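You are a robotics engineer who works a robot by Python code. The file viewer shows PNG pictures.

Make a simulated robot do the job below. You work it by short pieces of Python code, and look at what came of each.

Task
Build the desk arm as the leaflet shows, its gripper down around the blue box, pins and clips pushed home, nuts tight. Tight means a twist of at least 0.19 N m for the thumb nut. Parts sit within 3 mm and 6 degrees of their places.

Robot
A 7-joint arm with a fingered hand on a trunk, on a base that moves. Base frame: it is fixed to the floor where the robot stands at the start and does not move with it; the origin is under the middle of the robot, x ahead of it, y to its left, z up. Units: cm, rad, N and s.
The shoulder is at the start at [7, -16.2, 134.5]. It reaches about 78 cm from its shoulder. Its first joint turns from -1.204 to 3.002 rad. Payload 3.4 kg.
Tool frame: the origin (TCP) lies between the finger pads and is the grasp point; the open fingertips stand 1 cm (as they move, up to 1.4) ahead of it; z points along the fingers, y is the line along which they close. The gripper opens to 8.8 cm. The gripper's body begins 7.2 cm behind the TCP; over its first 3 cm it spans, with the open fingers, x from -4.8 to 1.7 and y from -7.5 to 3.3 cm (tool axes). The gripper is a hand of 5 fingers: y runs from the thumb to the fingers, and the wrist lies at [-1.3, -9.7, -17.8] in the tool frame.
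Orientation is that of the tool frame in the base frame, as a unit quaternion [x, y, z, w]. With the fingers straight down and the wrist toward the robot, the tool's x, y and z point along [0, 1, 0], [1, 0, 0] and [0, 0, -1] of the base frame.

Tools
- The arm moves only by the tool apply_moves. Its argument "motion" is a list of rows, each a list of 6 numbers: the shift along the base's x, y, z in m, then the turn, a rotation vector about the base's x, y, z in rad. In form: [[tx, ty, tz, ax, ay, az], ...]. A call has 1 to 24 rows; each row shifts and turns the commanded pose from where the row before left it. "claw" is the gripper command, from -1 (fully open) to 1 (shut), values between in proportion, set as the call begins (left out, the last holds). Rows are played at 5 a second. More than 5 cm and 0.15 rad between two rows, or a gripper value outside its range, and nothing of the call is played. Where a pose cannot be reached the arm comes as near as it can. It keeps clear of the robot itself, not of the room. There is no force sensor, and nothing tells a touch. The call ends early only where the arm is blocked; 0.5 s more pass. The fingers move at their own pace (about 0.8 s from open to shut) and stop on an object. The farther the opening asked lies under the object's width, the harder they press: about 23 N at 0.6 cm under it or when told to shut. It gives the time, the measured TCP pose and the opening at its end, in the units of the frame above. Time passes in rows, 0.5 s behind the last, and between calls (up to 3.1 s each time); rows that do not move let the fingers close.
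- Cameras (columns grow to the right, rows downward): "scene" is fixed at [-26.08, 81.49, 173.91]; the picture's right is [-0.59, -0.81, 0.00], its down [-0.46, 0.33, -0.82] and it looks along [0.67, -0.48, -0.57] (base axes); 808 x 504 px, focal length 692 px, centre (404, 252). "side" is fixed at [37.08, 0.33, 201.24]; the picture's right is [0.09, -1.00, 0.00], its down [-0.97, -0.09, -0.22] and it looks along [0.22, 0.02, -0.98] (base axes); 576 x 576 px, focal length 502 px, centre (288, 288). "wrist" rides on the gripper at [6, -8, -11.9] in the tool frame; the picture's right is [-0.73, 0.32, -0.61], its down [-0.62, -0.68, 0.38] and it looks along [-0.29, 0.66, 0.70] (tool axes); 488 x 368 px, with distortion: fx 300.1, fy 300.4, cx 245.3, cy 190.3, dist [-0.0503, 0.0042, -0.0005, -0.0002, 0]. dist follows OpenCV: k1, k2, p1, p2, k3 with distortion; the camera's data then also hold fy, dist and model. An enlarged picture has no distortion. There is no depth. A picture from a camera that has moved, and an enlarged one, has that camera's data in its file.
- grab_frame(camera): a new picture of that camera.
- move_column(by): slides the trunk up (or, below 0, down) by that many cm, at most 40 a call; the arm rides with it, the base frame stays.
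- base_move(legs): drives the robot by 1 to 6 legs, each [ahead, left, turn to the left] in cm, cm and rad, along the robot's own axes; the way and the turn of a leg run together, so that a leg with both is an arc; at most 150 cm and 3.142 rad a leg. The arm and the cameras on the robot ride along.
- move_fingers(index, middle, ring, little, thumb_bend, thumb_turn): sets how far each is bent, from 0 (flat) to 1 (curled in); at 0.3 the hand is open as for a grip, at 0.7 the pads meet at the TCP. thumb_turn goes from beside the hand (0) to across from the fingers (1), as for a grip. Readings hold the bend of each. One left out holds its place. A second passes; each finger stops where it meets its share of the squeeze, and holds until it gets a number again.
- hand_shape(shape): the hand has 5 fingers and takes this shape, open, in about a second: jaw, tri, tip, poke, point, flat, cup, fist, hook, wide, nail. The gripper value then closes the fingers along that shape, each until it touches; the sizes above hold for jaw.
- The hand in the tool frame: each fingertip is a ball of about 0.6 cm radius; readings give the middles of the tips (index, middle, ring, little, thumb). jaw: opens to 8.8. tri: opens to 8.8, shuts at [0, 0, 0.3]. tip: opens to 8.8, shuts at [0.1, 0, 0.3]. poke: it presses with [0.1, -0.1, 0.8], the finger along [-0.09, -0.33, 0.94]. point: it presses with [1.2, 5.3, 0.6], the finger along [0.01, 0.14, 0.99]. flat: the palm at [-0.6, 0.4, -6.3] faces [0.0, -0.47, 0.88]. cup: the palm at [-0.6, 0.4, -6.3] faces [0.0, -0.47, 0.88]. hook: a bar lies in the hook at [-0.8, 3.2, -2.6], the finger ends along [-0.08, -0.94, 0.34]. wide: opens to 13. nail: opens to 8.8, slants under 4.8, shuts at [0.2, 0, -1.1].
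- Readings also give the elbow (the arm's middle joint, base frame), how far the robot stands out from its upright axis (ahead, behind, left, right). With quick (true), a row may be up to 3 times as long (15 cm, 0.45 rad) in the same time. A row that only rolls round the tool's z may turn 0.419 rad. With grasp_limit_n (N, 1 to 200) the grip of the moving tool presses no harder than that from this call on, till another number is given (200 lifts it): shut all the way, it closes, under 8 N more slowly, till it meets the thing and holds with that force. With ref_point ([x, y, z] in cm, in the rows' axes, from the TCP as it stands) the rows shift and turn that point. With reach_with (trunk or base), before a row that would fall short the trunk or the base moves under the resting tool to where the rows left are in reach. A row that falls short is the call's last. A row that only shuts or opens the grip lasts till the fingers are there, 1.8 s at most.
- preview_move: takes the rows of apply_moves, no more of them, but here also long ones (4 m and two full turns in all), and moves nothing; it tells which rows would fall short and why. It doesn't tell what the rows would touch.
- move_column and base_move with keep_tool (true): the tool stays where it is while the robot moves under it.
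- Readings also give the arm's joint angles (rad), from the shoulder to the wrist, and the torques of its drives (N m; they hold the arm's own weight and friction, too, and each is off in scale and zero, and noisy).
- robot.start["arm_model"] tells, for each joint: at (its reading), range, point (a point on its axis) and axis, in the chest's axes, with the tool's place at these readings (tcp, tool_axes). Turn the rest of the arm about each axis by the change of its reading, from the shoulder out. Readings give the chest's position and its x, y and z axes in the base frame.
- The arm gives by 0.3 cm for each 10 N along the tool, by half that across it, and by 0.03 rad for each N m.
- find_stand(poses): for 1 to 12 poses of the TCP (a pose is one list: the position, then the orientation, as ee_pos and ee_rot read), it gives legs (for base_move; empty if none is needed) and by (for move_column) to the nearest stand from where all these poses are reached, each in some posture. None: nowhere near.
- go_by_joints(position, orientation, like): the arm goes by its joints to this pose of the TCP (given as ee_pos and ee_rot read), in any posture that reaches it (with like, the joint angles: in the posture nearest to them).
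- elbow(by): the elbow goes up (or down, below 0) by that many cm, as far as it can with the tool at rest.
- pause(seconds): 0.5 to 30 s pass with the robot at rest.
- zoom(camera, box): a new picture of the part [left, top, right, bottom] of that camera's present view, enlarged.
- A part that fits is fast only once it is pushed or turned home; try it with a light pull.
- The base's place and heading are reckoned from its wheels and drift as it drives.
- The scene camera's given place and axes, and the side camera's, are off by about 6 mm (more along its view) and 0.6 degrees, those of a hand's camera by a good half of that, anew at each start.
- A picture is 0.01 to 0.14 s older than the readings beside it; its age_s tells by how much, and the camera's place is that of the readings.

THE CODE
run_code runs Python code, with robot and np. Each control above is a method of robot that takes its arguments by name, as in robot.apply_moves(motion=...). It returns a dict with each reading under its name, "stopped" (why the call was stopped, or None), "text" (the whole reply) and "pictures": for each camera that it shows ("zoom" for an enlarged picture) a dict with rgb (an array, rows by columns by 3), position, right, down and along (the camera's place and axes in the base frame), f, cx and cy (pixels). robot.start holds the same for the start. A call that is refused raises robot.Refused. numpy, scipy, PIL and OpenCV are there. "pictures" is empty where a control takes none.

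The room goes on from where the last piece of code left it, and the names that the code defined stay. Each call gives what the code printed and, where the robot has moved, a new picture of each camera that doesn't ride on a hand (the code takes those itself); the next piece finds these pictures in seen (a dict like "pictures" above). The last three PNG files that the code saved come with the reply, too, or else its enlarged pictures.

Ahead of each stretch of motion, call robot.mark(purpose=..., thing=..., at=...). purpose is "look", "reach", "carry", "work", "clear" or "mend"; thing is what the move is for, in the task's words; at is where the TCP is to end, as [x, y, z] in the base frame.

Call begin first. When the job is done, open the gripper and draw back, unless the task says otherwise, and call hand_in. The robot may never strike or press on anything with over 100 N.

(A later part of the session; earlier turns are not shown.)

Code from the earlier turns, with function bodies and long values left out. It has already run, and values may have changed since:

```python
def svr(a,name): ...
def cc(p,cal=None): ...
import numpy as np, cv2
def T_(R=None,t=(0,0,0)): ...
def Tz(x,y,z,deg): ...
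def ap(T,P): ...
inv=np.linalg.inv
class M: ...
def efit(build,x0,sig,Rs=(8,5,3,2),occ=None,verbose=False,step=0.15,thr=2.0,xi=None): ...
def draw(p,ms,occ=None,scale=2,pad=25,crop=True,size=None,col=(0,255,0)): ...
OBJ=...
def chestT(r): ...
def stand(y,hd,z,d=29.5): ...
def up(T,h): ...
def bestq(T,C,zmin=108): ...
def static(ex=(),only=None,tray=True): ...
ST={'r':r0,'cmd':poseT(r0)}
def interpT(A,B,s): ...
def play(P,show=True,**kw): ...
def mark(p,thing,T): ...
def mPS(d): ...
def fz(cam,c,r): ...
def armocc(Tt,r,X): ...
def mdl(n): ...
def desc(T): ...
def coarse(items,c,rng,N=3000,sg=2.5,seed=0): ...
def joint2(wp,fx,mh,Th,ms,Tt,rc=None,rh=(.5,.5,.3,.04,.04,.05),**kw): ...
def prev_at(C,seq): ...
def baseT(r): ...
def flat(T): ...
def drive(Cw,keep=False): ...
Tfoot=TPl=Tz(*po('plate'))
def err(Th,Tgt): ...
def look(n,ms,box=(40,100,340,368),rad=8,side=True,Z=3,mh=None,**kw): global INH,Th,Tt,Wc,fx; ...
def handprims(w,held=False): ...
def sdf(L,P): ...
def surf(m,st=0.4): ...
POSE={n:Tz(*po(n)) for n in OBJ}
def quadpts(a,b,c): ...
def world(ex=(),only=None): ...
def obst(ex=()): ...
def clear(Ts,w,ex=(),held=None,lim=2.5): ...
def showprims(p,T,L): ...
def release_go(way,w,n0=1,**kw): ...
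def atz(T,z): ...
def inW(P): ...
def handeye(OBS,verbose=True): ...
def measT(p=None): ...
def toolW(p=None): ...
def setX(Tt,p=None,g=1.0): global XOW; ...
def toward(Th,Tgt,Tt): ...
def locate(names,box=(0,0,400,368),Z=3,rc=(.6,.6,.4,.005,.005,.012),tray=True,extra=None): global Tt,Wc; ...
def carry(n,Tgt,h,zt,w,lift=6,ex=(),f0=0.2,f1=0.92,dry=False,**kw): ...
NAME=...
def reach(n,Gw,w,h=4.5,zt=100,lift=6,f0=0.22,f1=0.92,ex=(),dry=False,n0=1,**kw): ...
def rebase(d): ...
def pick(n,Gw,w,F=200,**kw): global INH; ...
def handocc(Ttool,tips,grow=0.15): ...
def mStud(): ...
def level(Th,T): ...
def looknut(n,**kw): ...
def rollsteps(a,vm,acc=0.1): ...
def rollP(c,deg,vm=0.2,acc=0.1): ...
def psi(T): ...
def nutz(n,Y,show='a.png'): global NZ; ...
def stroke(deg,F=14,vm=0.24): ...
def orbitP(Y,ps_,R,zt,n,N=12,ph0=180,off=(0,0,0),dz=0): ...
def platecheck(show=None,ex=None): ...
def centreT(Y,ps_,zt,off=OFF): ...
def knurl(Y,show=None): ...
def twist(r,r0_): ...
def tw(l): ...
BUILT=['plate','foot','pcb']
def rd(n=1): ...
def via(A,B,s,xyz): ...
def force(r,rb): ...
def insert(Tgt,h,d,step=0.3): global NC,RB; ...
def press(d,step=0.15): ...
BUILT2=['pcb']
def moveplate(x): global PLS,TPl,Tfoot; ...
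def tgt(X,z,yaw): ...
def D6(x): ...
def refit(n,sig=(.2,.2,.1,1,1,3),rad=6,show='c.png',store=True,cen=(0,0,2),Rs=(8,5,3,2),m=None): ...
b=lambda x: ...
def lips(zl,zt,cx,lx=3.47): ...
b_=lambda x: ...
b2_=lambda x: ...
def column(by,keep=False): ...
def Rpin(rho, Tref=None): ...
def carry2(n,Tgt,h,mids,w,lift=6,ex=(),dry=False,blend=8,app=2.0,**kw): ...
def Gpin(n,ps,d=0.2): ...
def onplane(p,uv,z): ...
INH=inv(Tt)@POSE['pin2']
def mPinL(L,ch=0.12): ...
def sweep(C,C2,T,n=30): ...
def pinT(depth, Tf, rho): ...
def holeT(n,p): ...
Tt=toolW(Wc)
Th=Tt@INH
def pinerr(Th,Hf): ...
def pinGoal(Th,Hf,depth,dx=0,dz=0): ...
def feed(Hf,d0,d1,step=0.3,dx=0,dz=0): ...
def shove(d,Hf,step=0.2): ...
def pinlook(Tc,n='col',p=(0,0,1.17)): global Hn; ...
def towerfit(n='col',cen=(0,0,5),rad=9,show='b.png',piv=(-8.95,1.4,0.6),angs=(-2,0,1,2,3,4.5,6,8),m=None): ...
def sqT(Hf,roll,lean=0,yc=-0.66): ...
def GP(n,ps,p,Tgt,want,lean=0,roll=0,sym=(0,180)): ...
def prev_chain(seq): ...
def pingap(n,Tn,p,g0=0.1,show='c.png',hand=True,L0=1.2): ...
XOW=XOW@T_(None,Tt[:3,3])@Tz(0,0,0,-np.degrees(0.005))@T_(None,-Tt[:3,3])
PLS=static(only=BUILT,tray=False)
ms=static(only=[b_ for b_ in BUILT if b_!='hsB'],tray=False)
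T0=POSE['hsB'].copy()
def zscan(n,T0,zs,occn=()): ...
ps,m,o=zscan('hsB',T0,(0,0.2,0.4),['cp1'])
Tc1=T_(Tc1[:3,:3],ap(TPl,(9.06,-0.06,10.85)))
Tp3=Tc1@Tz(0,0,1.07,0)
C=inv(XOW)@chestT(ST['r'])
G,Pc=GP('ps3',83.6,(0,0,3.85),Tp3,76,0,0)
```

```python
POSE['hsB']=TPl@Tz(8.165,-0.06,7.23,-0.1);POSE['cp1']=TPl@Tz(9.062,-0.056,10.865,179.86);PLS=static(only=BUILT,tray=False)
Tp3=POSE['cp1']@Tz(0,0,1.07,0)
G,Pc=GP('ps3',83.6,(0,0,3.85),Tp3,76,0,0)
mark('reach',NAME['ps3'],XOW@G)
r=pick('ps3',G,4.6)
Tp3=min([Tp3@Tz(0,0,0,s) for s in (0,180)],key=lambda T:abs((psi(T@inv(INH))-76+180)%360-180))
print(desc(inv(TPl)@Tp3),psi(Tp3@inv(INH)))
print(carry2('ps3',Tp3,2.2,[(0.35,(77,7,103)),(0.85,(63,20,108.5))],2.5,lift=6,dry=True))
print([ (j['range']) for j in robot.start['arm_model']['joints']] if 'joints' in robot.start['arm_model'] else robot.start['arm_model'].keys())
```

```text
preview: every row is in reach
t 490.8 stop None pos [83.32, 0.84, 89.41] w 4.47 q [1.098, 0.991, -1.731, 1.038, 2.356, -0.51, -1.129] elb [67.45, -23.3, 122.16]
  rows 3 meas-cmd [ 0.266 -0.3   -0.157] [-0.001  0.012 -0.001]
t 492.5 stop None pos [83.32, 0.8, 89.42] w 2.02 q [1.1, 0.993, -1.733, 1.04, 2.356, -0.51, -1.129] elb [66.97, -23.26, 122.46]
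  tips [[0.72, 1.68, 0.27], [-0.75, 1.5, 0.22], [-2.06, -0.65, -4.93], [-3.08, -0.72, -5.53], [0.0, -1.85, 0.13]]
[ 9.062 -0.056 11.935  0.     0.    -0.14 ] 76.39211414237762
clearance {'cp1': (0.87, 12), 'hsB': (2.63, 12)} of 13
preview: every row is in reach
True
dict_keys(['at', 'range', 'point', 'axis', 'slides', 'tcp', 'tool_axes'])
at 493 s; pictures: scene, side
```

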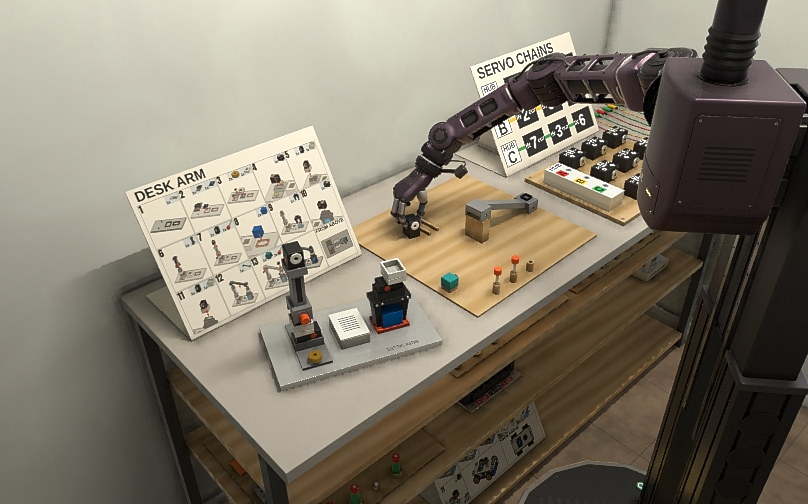

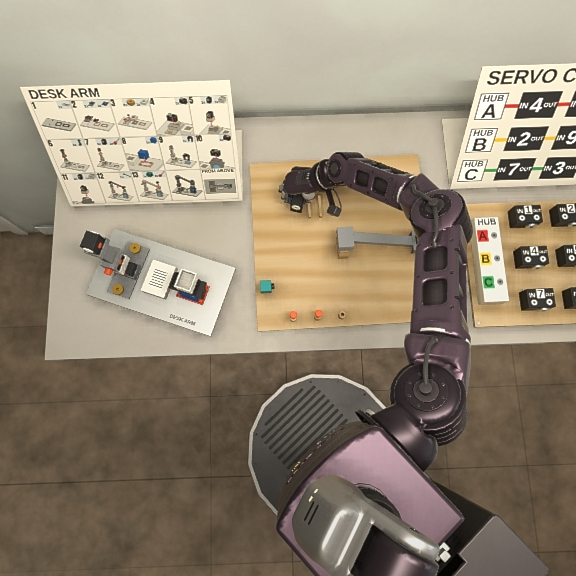

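```python
r=carry2('ps3',Tp3,2.2,[(0.35,(77,7,103)),(0.85,(63,20,108.5))],2.5,lift=6)
look('ps3',PLS,box=(0,0,400,368),rad=7);err(Th,Tp3)
```

```text
clearance {'cp1': (0.87, 12), 'hsB': (2.63, 12)} of 13
preview: every row is in reach
t 495.6 stop None pos [60.11, 22.59, 104.34] w 1.91 q [1.623, 0.609, -1.957, 1.829, 0.934, -0.791, 1.054] elb [67.64, -10.25, 131.45]
  rows 13 meas-cmd [ 0.251  0.004 -0.108] [0.    0.008 0.002]
fit cam [-0.025 -0.001  0.018  0.    -0.001 -0.   ] part [ 0.028 -0.011 -0.002 -0.01  -0.004 -0.003] n [2835, 207, 203, 155] med 0.30 inl 0.85 sd [0.009 0.009 0.013 0.003 0.002 0.003]
in hand [  -0.154   -0.154    3.848 -179.257    0.579  -89.563] was [   0.      -0.       3.85  -180.       0.     -90.022]
tool-XOW residual [-0.024  0.05   0.06 ]
error in target frame (cm,deg) [ 0.074  0.34   2.189  0.383 -0.696 -0.315]
at 496 s; pictures: scene, side, a.png
```

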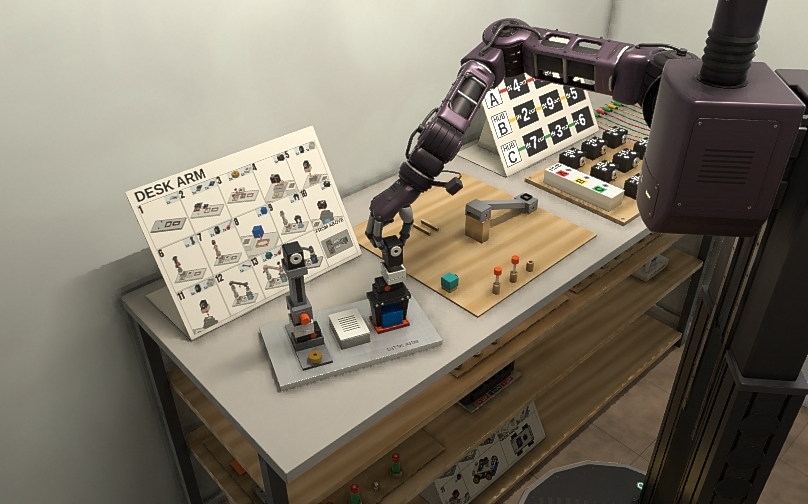

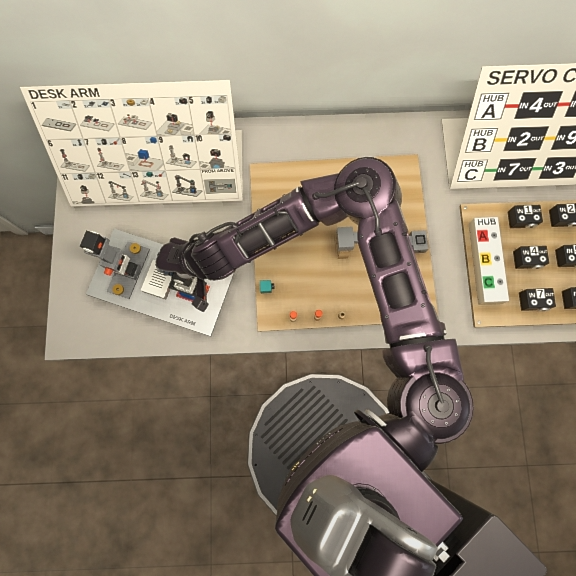

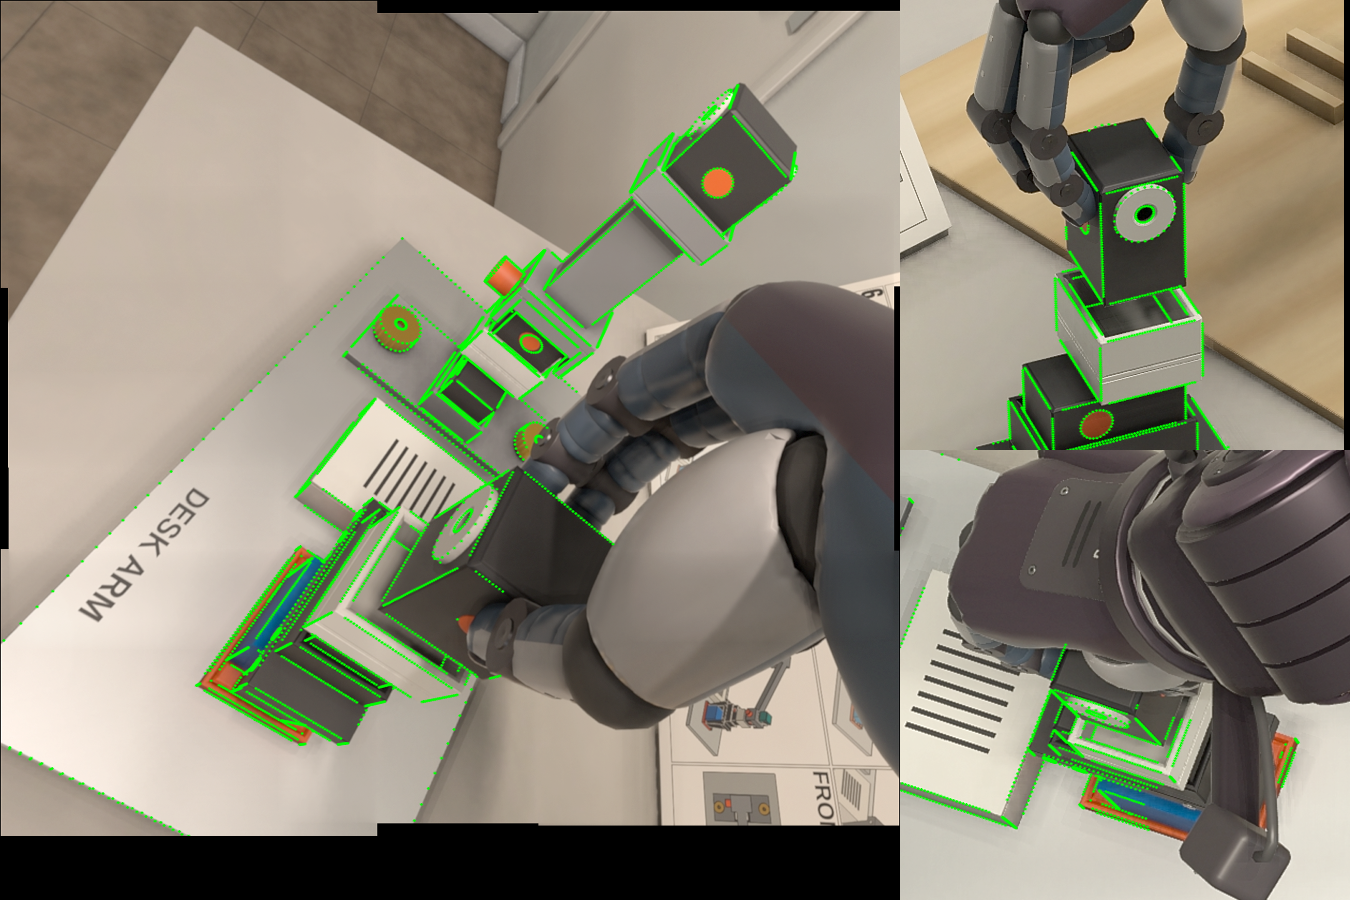

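```python
mark('work',NAME['ps3'],toward(Th,Tp3,Tt))
N=toward(Th,up(Tp3,1.55),Tt)
r=play([interpT(ST['cmd'],N,.6),N])
look('ps3',PLS,box=(0,0,400,368),rad=7,rh=(.1,.1,.1,.01,.01,.01));err(Th,Tp3)
```

```text
t 496.5 stop None pos [59.98, 22.71, 103.86] w 1.91 q [1.599, 0.611, -1.95, 1.833, 0.885, -0.784, 1.082] elb [67.54, -10.14, 130.45]
  rows 2 meas-cmd [0.419 0.02  0.048] [ 0.003  0.005 -0.001]
fit cam [-0.021  0.002  0.021 -0.    -0.001 -0.   ] part [ 0.025  0.003 -0.001 -0.006 -0.005 -0.001] n [2803, 206, 208, 161] med 0.31 inl 0.84 sd [0.009 0.01  0.013 0.003 0.003 0.003]
in hand [  -0.148   -0.167    3.828 -179.195    0.598  -89.495] was [  -0.154   -0.154    3.848 -179.257    0.579  -89.563]
tool-XOW residual [-0.027  0.013  0.056]
error in target frame (cm,deg) [-0.015  0.109  1.598  0.167  0.261 -0.397]
at 496 s; pictures: scene, side, a.png
```

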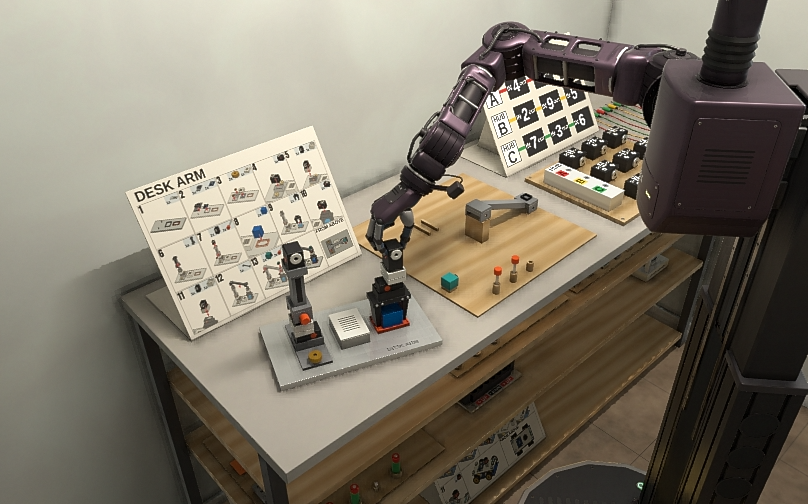

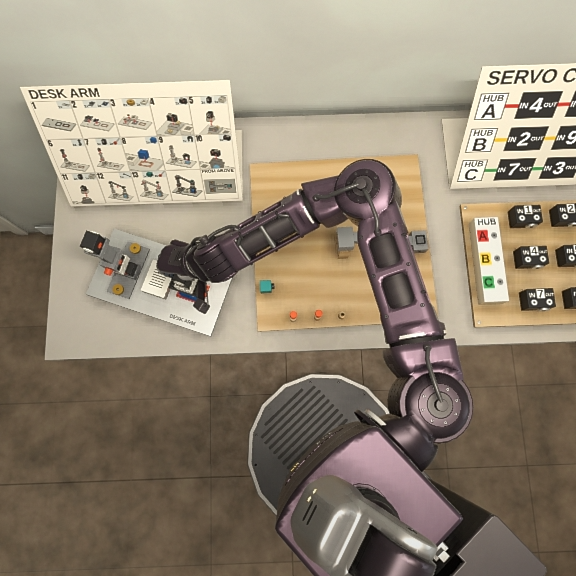

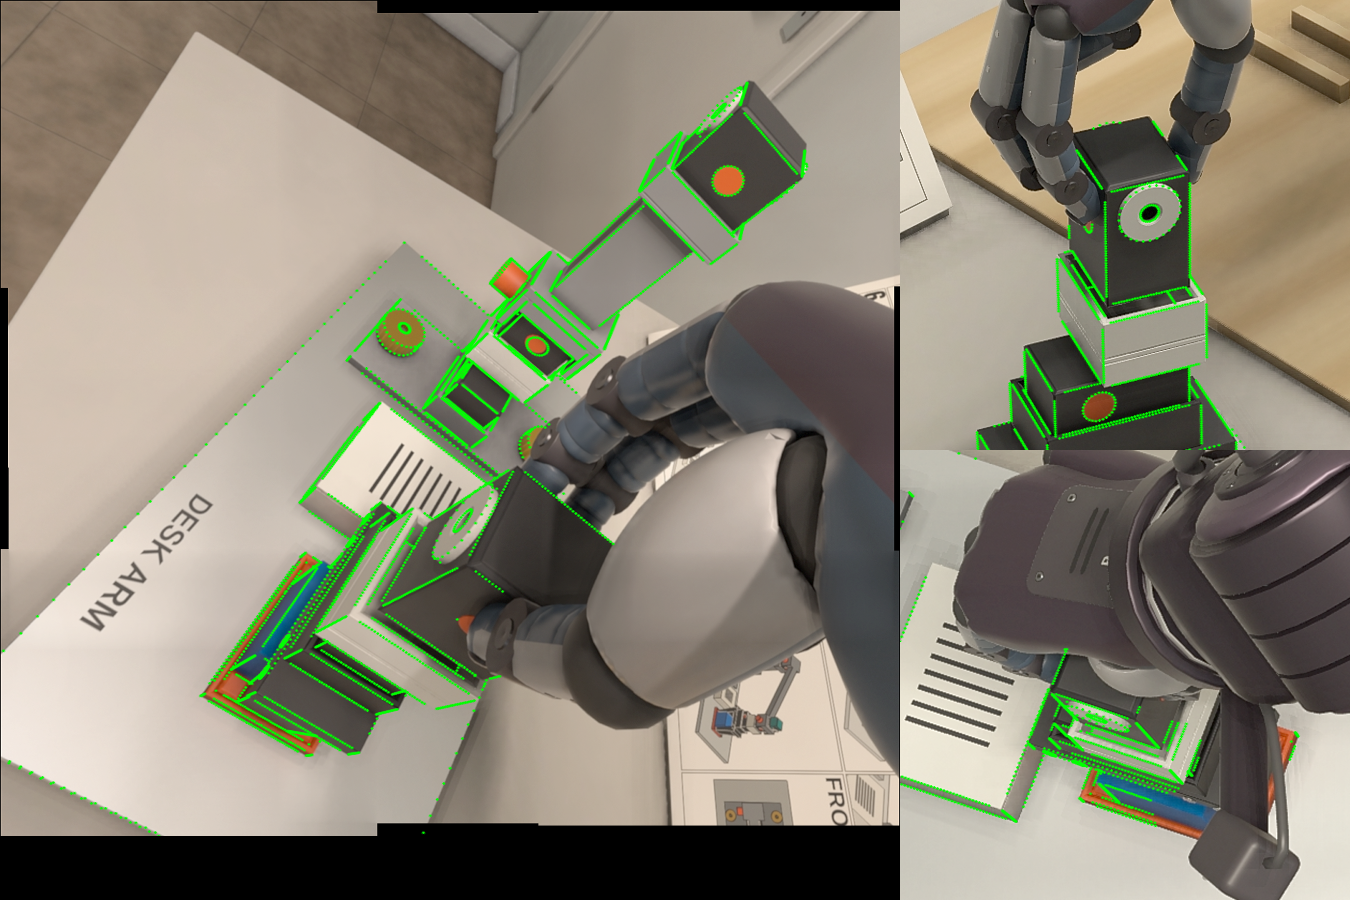

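```python
r=insert(Tp3,1.45,0.2)
look('ps3',PLS,box=(0,0,400,368),rad=7,rh=(.1,.1,.1,.01,.01,.01));err(Th,Tp3)
```

```text
t 498.4 stop None pos [59.63, 22.73, 102.03] w 1.91 q [1.588, 0.593, -1.984, 1.808, 0.867, -0.745, 1.1] elb [67.55, -9.65, 129.89]
  rows 8 meas-cmd [0.164 0.014 0.017] [0.001 0.008 0.   ]
force on things (N) [ 0.4 -0.6 -4.8] moment [ 0.11 -0.01 -0.11]
fit cam [-0.027 -0.009  0.051 -0.001 -0.    -0.001] part [ 0.086  0.046 -0.043  0.008 -0.019  0.001] n [2764, 146, 152, 128] med 0.35 inl 0.83 sd [0.015 0.02  0.014 0.005 0.004 0.004]
in hand [  -0.199   -0.121    3.771 -178.521   -0.267  -89.431] was [  -0.148   -0.167    3.828 -179.195    0.598  -89.495]
tool-XOW residual [-0.001 -0.042  0.126]
error in target frame (cm,deg) [-0.015 -0.051  0.034  0.53   0.787  0.059]
at 498 s; pictures: scene, side, a.png
```

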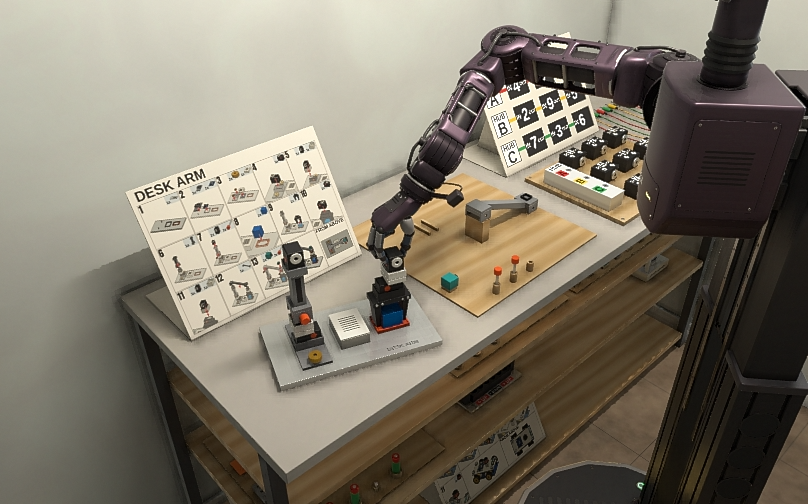

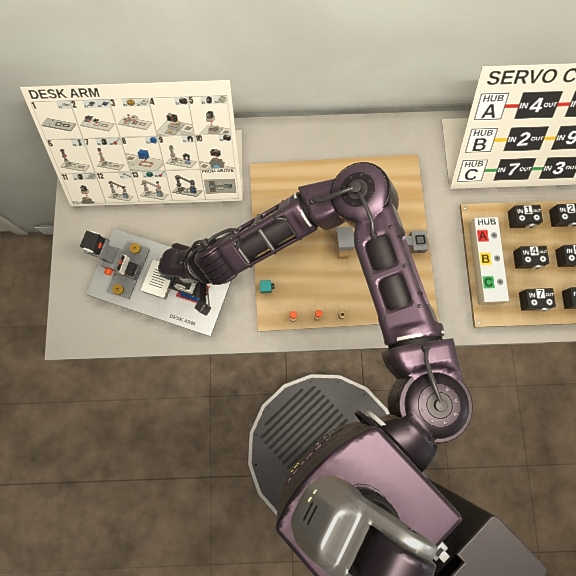

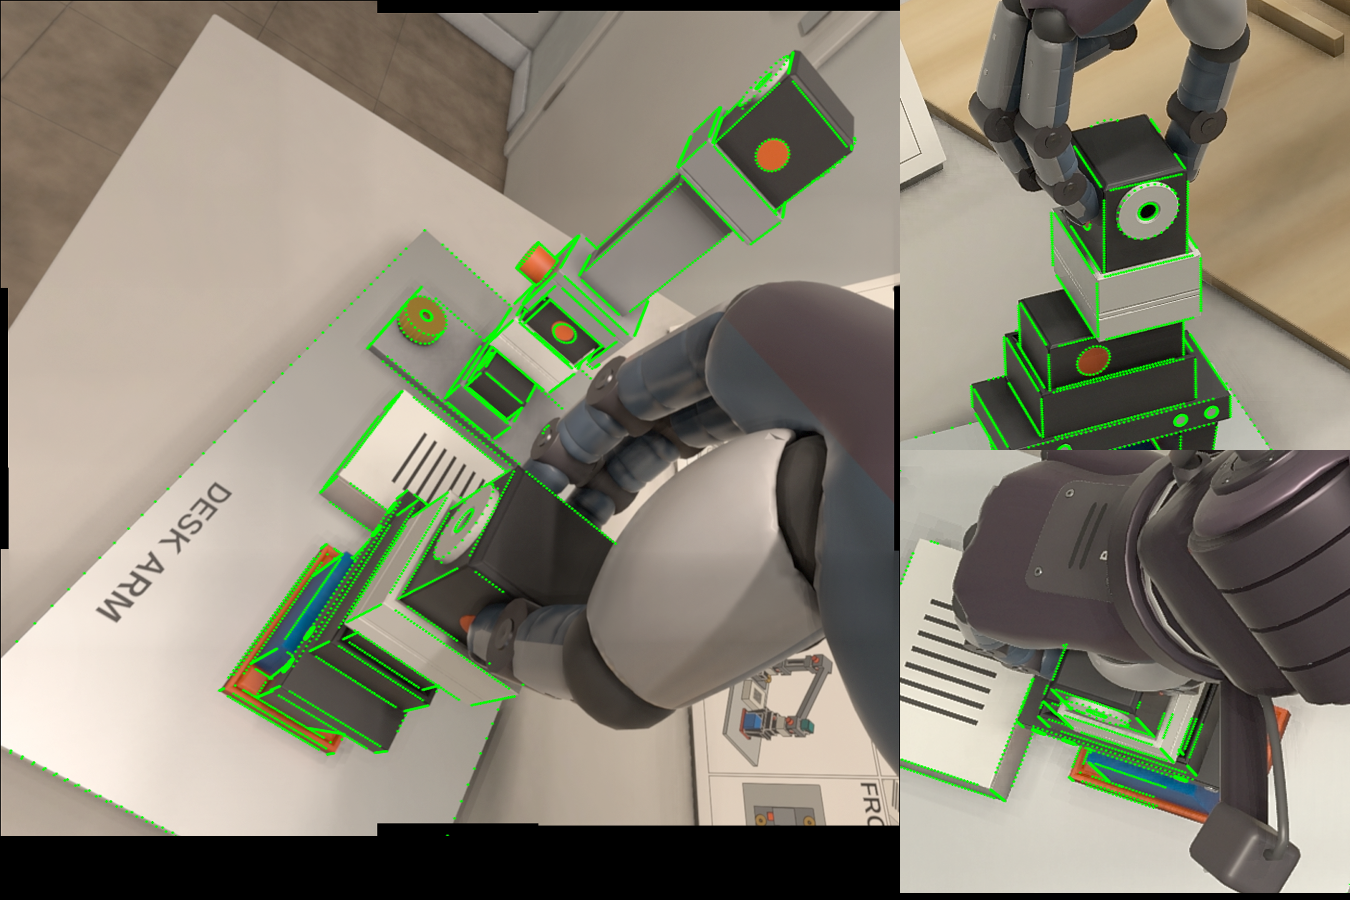

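```python
POSE['ps3']=Th.copy();BUILT.append('ps3');PLS=static(only=BUILT,tray=False)
print(desc(POSE['fa']),desc(inv(TPl)@POSE['ps3']),desc(inv(TPl)@POSE['ps1']))
for nm in ('mFa','mFA','mfa','mForearm'):
    if nm in globals(): print(nm)
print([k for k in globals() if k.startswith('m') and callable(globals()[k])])
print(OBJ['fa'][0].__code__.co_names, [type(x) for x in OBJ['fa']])
Tfa=tgt(-8.96,14.13,0);print(desc(inv(TPl)@Tfa))
C=inv(XOW)@chestT(ST['r']);print(desc(C))
for dz in (0,4,8):
  for lean in (0,-5,-10):
    for roll in (0,8,17):
        G,Pc=GP('fa',8.4,(9.0,0,5.0),Tfa,-13.4,lean,roll,sym=(0,))
        Cz=up(C,dz);a=[bestq(T,Cz,100) for T in (G,up(G,8),Pc,up(Pc,5))]
        print(dz,lean,roll,[round(float(x[0]),2) for x in a])
```

```text
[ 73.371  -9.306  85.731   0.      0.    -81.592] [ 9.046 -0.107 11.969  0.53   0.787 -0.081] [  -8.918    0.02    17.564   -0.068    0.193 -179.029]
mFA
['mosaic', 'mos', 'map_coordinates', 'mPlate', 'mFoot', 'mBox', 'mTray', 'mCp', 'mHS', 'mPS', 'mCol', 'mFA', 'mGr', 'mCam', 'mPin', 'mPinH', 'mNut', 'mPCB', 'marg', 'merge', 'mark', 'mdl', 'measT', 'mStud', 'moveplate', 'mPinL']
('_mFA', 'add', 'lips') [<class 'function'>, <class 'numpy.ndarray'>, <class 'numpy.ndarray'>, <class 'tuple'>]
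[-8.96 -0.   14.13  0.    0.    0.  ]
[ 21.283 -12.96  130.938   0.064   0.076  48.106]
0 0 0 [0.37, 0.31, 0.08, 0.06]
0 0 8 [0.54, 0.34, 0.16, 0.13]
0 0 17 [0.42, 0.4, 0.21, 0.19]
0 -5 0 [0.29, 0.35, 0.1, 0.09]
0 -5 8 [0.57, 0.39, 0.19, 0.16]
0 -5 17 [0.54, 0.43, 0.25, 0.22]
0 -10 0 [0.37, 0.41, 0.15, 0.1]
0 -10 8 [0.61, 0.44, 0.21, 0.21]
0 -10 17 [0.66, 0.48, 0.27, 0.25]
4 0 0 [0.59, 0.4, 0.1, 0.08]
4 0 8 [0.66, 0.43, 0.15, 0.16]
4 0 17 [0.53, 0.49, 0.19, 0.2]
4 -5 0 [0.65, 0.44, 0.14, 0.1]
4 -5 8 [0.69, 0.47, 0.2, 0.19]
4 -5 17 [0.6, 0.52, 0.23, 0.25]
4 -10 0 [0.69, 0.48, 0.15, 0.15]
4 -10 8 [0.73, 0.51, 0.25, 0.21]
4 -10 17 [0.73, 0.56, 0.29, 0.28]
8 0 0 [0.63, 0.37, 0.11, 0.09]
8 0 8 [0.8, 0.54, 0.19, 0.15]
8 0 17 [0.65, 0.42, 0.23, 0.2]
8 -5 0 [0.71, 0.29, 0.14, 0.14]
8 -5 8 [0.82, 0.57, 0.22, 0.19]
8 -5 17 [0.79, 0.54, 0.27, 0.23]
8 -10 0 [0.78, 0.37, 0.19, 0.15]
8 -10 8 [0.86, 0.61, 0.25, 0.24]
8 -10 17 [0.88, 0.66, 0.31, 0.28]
at 498 s; pictures: none, as the robot has not moved
```

```python
print(np.array(robot.start['arm_model']['range']).round(2).T)
for dz in (0,6):
  for lean,roll in ((0,17),(-5,17),(-10,17),(0,25),(-5,25)):
    G,Pc=GP('fa',8.4,(9.0,0,5.0),Tfa,-13.4,lean,roll,sym=(0,))
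    Cz=up(C,dz);print(dz,lean,roll,[ (round(float(x[0]),2),x[1].round(2),x[2].round(0)) for x in [bestq(Pc,Cz,100)]])
G,Pc=GP('fa',8.4,(9.0,0,5.0),Tfa,-13.4,-5,17,sym=(0,))
print(desc(inv(POSE['fa'])@G));print((inv(POSE['fa'])@G)[:3,:3].round(2))
clear([G],4.4,[],lim=5);clear([Pc],4.4,['fa'],lim=6)
m=mdl('fa');print([k for k in vars(m)])
P=surf(m,0.3);print(P.min(0),P.max(0))
import matplotlib;matplotlib.use('Agg');import matplotlib.pyplot as plt
fig,ax=plt.subplots(2,1,figsize=(13,9));ax[0].plot(P[:,0],P[:,2],'.',ms=1);ax[1].plot(P[:,0],P[:,1],'.',ms=1);[a_.set_aspect('equal') for a_ in ax];[a_.grid() for a_ in ax];fig.savefig('b.png')
```

```text
[[-1.15 -0.4  -2.57  0.03 -2.86 -1.41 -3.  ]
 [ 2.97  2.57  2.57  2.51  2.86  1.41  3.  ]]
0 0 17 [(0.21, array([ 1.82, -0.06, -2.35,  1.28,  1.39, -1.2 ,  2.6 ]), array([ 55.,   7., 137.]))]
0 -5 17 [(0.25, array([ 1.81, -0.01, -2.3 ,  1.28,  1.41, -1.17,  2.55]), array([ 56.,   6., 136.]))]
0 -10 17 [(0.27, array([ 1.8 ,  0.05, -2.25,  1.28,  1.44, -1.14,  2.51]), array([ 58.,   5., 136.]))]
0 0 25 [(0.19, array([ 1.81, -0.01, -2.33,  1.41,  1.2 , -1.19,  2.81]), array([ 56.,   6., 136.]))]
0 -5 25 [(0.23, array([ 1.8 ,  0.05, -2.28,  1.41,  1.22, -1.15,  2.78]), array([ 58.,   5., 136.]))]
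6 0 17 [(0.21, array([ 1.66, -0.08, -2.36,  1.18,  1.29, -1.18,  2.63]), array([ 55.,   8., 138.]))]
6 -5 17 [(0.26, array([ 1.66, -0.03, -2.31,  1.19,  1.3 , -1.14,  2.59]), array([ 56.,   7., 138.]))]
6 -10 17 [(0.31, array([ 1.65,  0.02, -2.25,  1.19,  1.33, -1.1 ,  2.54]), array([ 57.,   6., 137.]))]
6 0 25 [(0.18, array([ 1.61,  0.01, -2.26,  1.3 ,  1.03, -1.23,  2.82]), array([ 57.,   6., 136.]))]
6 -5 25 [(0.22, array([ 1.61,  0.06, -2.21,  1.32,  1.05, -1.18,  2.78]), array([ 58.,   5., 136.]))]
[   9.       0.       5.    -174.773  -16.933  178.465]
[[-0.96  0.   -0.29]
 [ 0.03  1.   -0.08]
 [ 0.29 -0.09 -0.95]]
clearance {'fa': (0.96, 0)} of 1
clearance {'ps3': (5.2, 0), 'col': (5.92, 0)} of 1
['seg', 'sol', 'cyl', 'circ']
[-1.735 -2.344  0.   ] [19.786  2.344  8.586]
Traceback (most recent call last):
  File "code195", line 11, in <module>
    import matplotlib;matplotlib.use('Agg');import matplotlib.pyplot as plt
    ^^^^^^^^^^^^^^^^^
ModuleNotFoundError: No module named 'matplotlib'
at 498 s; pictures: none, as the robot has not moved
```

```python
print(desc(stand(38,25,132.8,40)))
```

```text
[  3.337  38.    132.8     0.      0.     25.   ]
at 498 s; pictures: none, as the robot has not moved
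```

```python
import time
He=Tfa@T_(None,(0,0,6.81));Hw=Tfa@T_(None,(18.05,0,1.17))
def insT(H,rho,depth): return T_(Rpin(rho),H[:3,3]-TPl[:3,1]*(3.34+depth))
Tcam=Tfa@T_(None,(18.05,0,2.95))
print(desc(POSE['cam']),desc(POSE['pin0']),desc(POSE['pin1']))
t0=time.time();print(bestq(insT(He,-115,0),stand(38,25,132.8,40),100)[0],time.time()-t0)
def mq(T,Cs,zmin=104): return float(bestq(T,Cs,zmin)[0])
def ev(Cs):
    o={}
    G,Pc=GP('fa',8.4,(9.0,0,5.0),Tfa,-13.4,0,17,sym=(0,))
    o['fa']=round(min(mq(Pc,Cs),mq(up(Pc,4),Cs)),2)
    for nm,H in (('e',He),('w',Hw)):
        o[nm]=max((round(min(mq(insT(H,rho,0),Cs),mq(insT(H,rho,5.5),Cs)),2),rho) for rho in (-150,-120,-90,-60,-30,0))
    return o
t0=time.time()
for y,hd,d in [(38,25,40),(30,25,40),(22,25,40),(14,25,40),(30,40,40),(20,40,40),(10,40,40),(20,10,40)]:
    Cs=stand(y,hd,132.8,d);print(y,hd,d,ev(Cs),round(time.time()-t0))
    if time.time()-t0>100: break
```

```text
[ 61.968   7.818  86.543   0.      0.    -81.141] [55.303  0.862 91.761  0.     0.    -0.   ] [56.123 -4.688 91.761  0.     0.    -0.   ]
0.42522761206783466 0.006331920623779297
38 25 40 {'fa': 0.37, 'e': (0.51, -60), 'w': (0.59, -60)} 0
30 25 40 {'fa': 0.3, 'e': (0.39, -60), 'w': (0.59, -60)} 0
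22 25 40 {'fa': 0.29, 'e': (0.06, -60), 'w': (0.6, -60)} 0
14 25 40 {'fa': 0.28, 'e': (0.11, -60), 'w': (0.17, -60)} 1
30 40 40 {'fa': 0.28, 'e': (0.4, -60), 'w': (0.47, -60)} 1
20 40 40 {'fa': 0.2, 'e': (0.22, -60), 'w': (0.57, -60)} 1
10 40 40 {'fa': 0.21, 'e': (0.07, -150), 'w': (0.02, -60)} 1
20 10 40 {'fa': 0.37, 'e': (0.21, -60), 'w': (0.33, -60)} 1
at 498 s; pictures: none, as the robot has not moved
```

```python
def evall(Cs):
    o=ev(Cs)
    for n in ('pin0','pin1'):
        o[n]=max((round(min(mq(Gpin(n,ps),Cs),mq(up(Gpin(n,ps),7),Cs)),2),ps) for ps in (-90,-60,-30,0,30,60,90,120))
    G,Pc=GP('cam',8.9,(0,0,1.5),Tcam,-13.4,0,0,sym=(0,))
    o['camG']=round(mq(G,Cs),2);o['camP']=round(min(mq(Pc,Cs),mq(up(Pc,3),Cs)),2)
    o['sqE']=max((round(mq(sqT(He,ro),Cs),2),ro) for ro in (-40,-20,0,20,40));o['sqW']=max((round(mq(sqT(Hw,ro),Cs),2),ro) for ro in (-40,-20,0,20,40))
    return o
def sc_(o): return min(v[0] if isinstance(v,tuple) else v for v in o.values())
t0=time.time();RES=[]
for y in (24,30,36,42):
  for hd in (-10,5,20,35):
    for d in (33,39,45):
      for z in (128,136):
        o=evall(stand(y,hd,z,d));RES.append((sc_(o),y,hd,d,z,o))
  print(y,round(time.time()-t0))
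RES.sort(key=lambda x:-x[0])
for x in RES[:14]: print(x)
```

```text
24 11
30 22
36 32
42 40
(0.45, 36, -10, 45, 128, {'fa': 0.57, 'e': (0.52, -90), 'w': (0.7, -60), 'pin0': (0.75, 0), 'pin1': (0.79, 0), 'camG': 0.53, 'camP': 0.45, 'sqE': (0.54, 40), 'sqW': (0.91, 40)})
(0.41, 42, -10, 39, 128, {'fa': 0.53, 'e': (0.52, -90), 'w': (0.62, -60), 'pin0': (0.79, 0), 'pin1': (0.79, 0), 'camG': 0.87, 'camP': 0.41, 'sqE': (0.73, 40), 'sqW': (0.82, 40)})
(0.41, 42, 5, 45, 128, {'fa': 0.54, 'e': (0.56, -90), 'w': (0.69, -60), 'pin0': (0.8, 0), 'pin1': (0.71, 0), 'camG': 0.6, 'camP': 0.41, 'sqE': (0.78, 40), 'sqW': (0.93, 40)})
(0.4, 36, -10, 39, 136, {'fa': 0.52, 'e': (0.4, -120), 'w': (0.79, -60), 'pin0': (0.88, 30), 'pin1': (0.9, 0), 'camG': 0.73, 'camP': 0.4, 'sqE': (0.64, 40), 'sqW': (0.88, 40)})
(0.39, 36, 5, 45, 136, {'fa': 0.56, 'e': (0.47, -60), 'w': (0.81, -60), 'pin0': (0.92, 0), 'pin1': (0.79, 0), 'camG': 0.39, 'camP': 0.41, 'sqE': (0.8, 40), 'sqW': (0.99, 40)})
(0.38, 36, -10, 39, 128, {'fa': 0.51, 'e': (0.42, -90), 'w': (0.59, -60), 'pin0': (0.78, 30), 'pin1': (0.79, 0), 'camG': 0.89, 'camP': 0.38, 'sqE': (0.65, 40), 'sqW': (0.71, 40)})
(0.38, 42, 5, 39, 136, {'fa': 0.53, 'e': (0.76, -60), 'w': (0.82, -60), 'pin0': (0.99, 0), 'pin1': (0.83, -30), 'camG': 0.74, 'camP': 0.38, 'sqE': (0.75, 40), 'sqW': (0.82, 40)})
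(0.38, 42, 35, 39, 136, {'fa': 0.42, 'e': (0.56, -60), 'w': (0.38, -60), 'pin0': (0.79, 0), 'pin1': (0.78, -60), 'camG': 0.91, 'camP': 0.42, 'sqE': (0.5, 40), 'sqW': (0.7, 40)})
(0.36, 30, 5, 45, 136, {'fa': 0.52, 'e': (0.44, -60), 'w': (0.76, -60), 'pin0': (0.95, 30), 'pin1': (0.91, 0), 'camG': 0.75, 'camP': 0.36, 'sqE': (0.73, 40), 'sqW': (0.91, 40)})
(0.36, 36, 5, 45, 128, {'fa': 0.51, 'e': (0.51, -90), 'w': (0.64, -60), 'pin0': (0.78, 0), 'pin1': (0.8, 0), 'camG': 0.94, 'camP': 0.36, 'sqE': (0.73, 40), 'sqW': (0.81, 40)})
(0.36, 36, 20, 45, 136, {'fa': 0.49, 'e': (0.71, -60), 'w': (0.79, -60), 'pin0': (1.04, 0), 'pin1': (0.9, 0), 'camG': 0.75, 'camP': 0.36, 'sqE': (0.74, 40), 'sqW': (0.84, 40)})
(0.36, 36, 35, 45, 136, {'fa': 0.47, 'e': (0.74, -60), 'w': (0.55, -60), 'pin0': (0.86, 30), 'pin1': (0.88, 0), 'camG': 0.84, 'camP': 0.36, 'sqE': (0.73, 40), 'sqW': (0.67, 20)})
(0.35, 30, -10, 39, 128, {'fa': 0.49, 'e': (0.37, -90), 'w': (0.36, -60), 'pin0': (0.8, 30), 'pin1': (0.79, 30), 'camG': 0.82, 'camP': 0.35, 'sqE': (0.5, 40), 'sqW': (0.66, 40)})
(0.35, 30, -10, 45, 128, {'fa': 0.45, 'e': (0.35, -90), 'w': (0.52, -60), 'pin0': (0.78, 30), 'pin1': (0.75, 0), 'camG': 0.78, 'camP': 0.42, 'sqE': (0.39, 40), 'sqW': (0.84, 40)})
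at 498 s; pictures: none, as the robot has not moved
```

```python
G,Pc=GP('fa',8.4,(9.1,0,4.97),Tfa,-13.4,0,17,sym=(0,))
print(desc(inv(POSE['fa'])@G))
ok=reach('fa',G,4.6,h=3.5,zt=104,lift=3.5,f0=0.2,f1=0.85,ex=['ps3'],dry=True)
if ok:
    r=reach('fa',G,4.6,h=3.5,zt=104,lift=3.5,f0=0.2,f1=0.85,ex=['ps3'],n0=2)
    locate(['fa'],box=(0,0,488,368))
    T=refit('ps3',sig=(.2,.2,.1,1,1,2),cen=(0,0,2),rad=5)
    T=refit('cp1',sig=(.2,.2,.1,1,1,2),cen=(0,0,0),rad=5,show=None,store=False)
    T=refit('ps1',sig=(.2,.2,.1,1,1,2),cen=(0,0,2),rad=5,show='b.png',store=False)
```

```text
[  9.1     0.      4.97  180.    -17.    179.992]
clearance {'cp1': (2.33, 0), 'fa': (2.1, 14)} of 15
preview: every row is in reach
clearance {'cp1': (2.33, 0), 'fa': (2.1, 14)} of 15
preview: every row is in reach
t 503.8 stop None pos [74.82, -19.66, 93.84] w 4.57 q [1.604, 1.815, -2.402, 2.021, 0.147, -0.506, 1.958] elb [56.35, -44.1, 128.4]
  rows 17 meas-cmd [ 0.195  0.009 -0.271] [0.001 0.    0.005]
fit cam [-0.002  0.002  0.006 -0.    -0.    -0.   ] part [0. 0. 0. 0. 0. 0.] n [545] med 0.19 inl 0.95 sd [0. 0. 0. 0. 0. 0.]
tool [ 74.99  -18.295  94.084 179.98  -17.083  98.667] resid [ 0.003 -0.007  0.04   0.016 -0.053 -0.04 ]
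ps3 shift [ 0.022  0.009 -0.013 -0.443 -0.629  0.127] sd [0.019 0.021 0.014 0.331 0.311 0.22 ] [218, 252] 0.89 in plate [ 9.069 -0.097 11.956  0.089  0.157  0.041]
cp1 shift [ 0.002  0.004 -0.009 -0.371 -0.347  0.166] sd [0.01  0.012 0.013 0.294 0.273 0.234] [196, 191] 0.87 in plate [   9.06    -0.06    10.856   -0.371   -0.347 -179.974]
ps1 shift [-0.001 -0.006 -0.003 -0.072  0.019 -0.001] sd [0.017 0.021 0.013 0.326 0.274 0.192] [214, 244] 0.84 in plate [  -8.916    0.026   17.562   -0.14     0.212 -179.03 ]
at 504 s; pictures: scene, side, a.png, c.png, b.png
```

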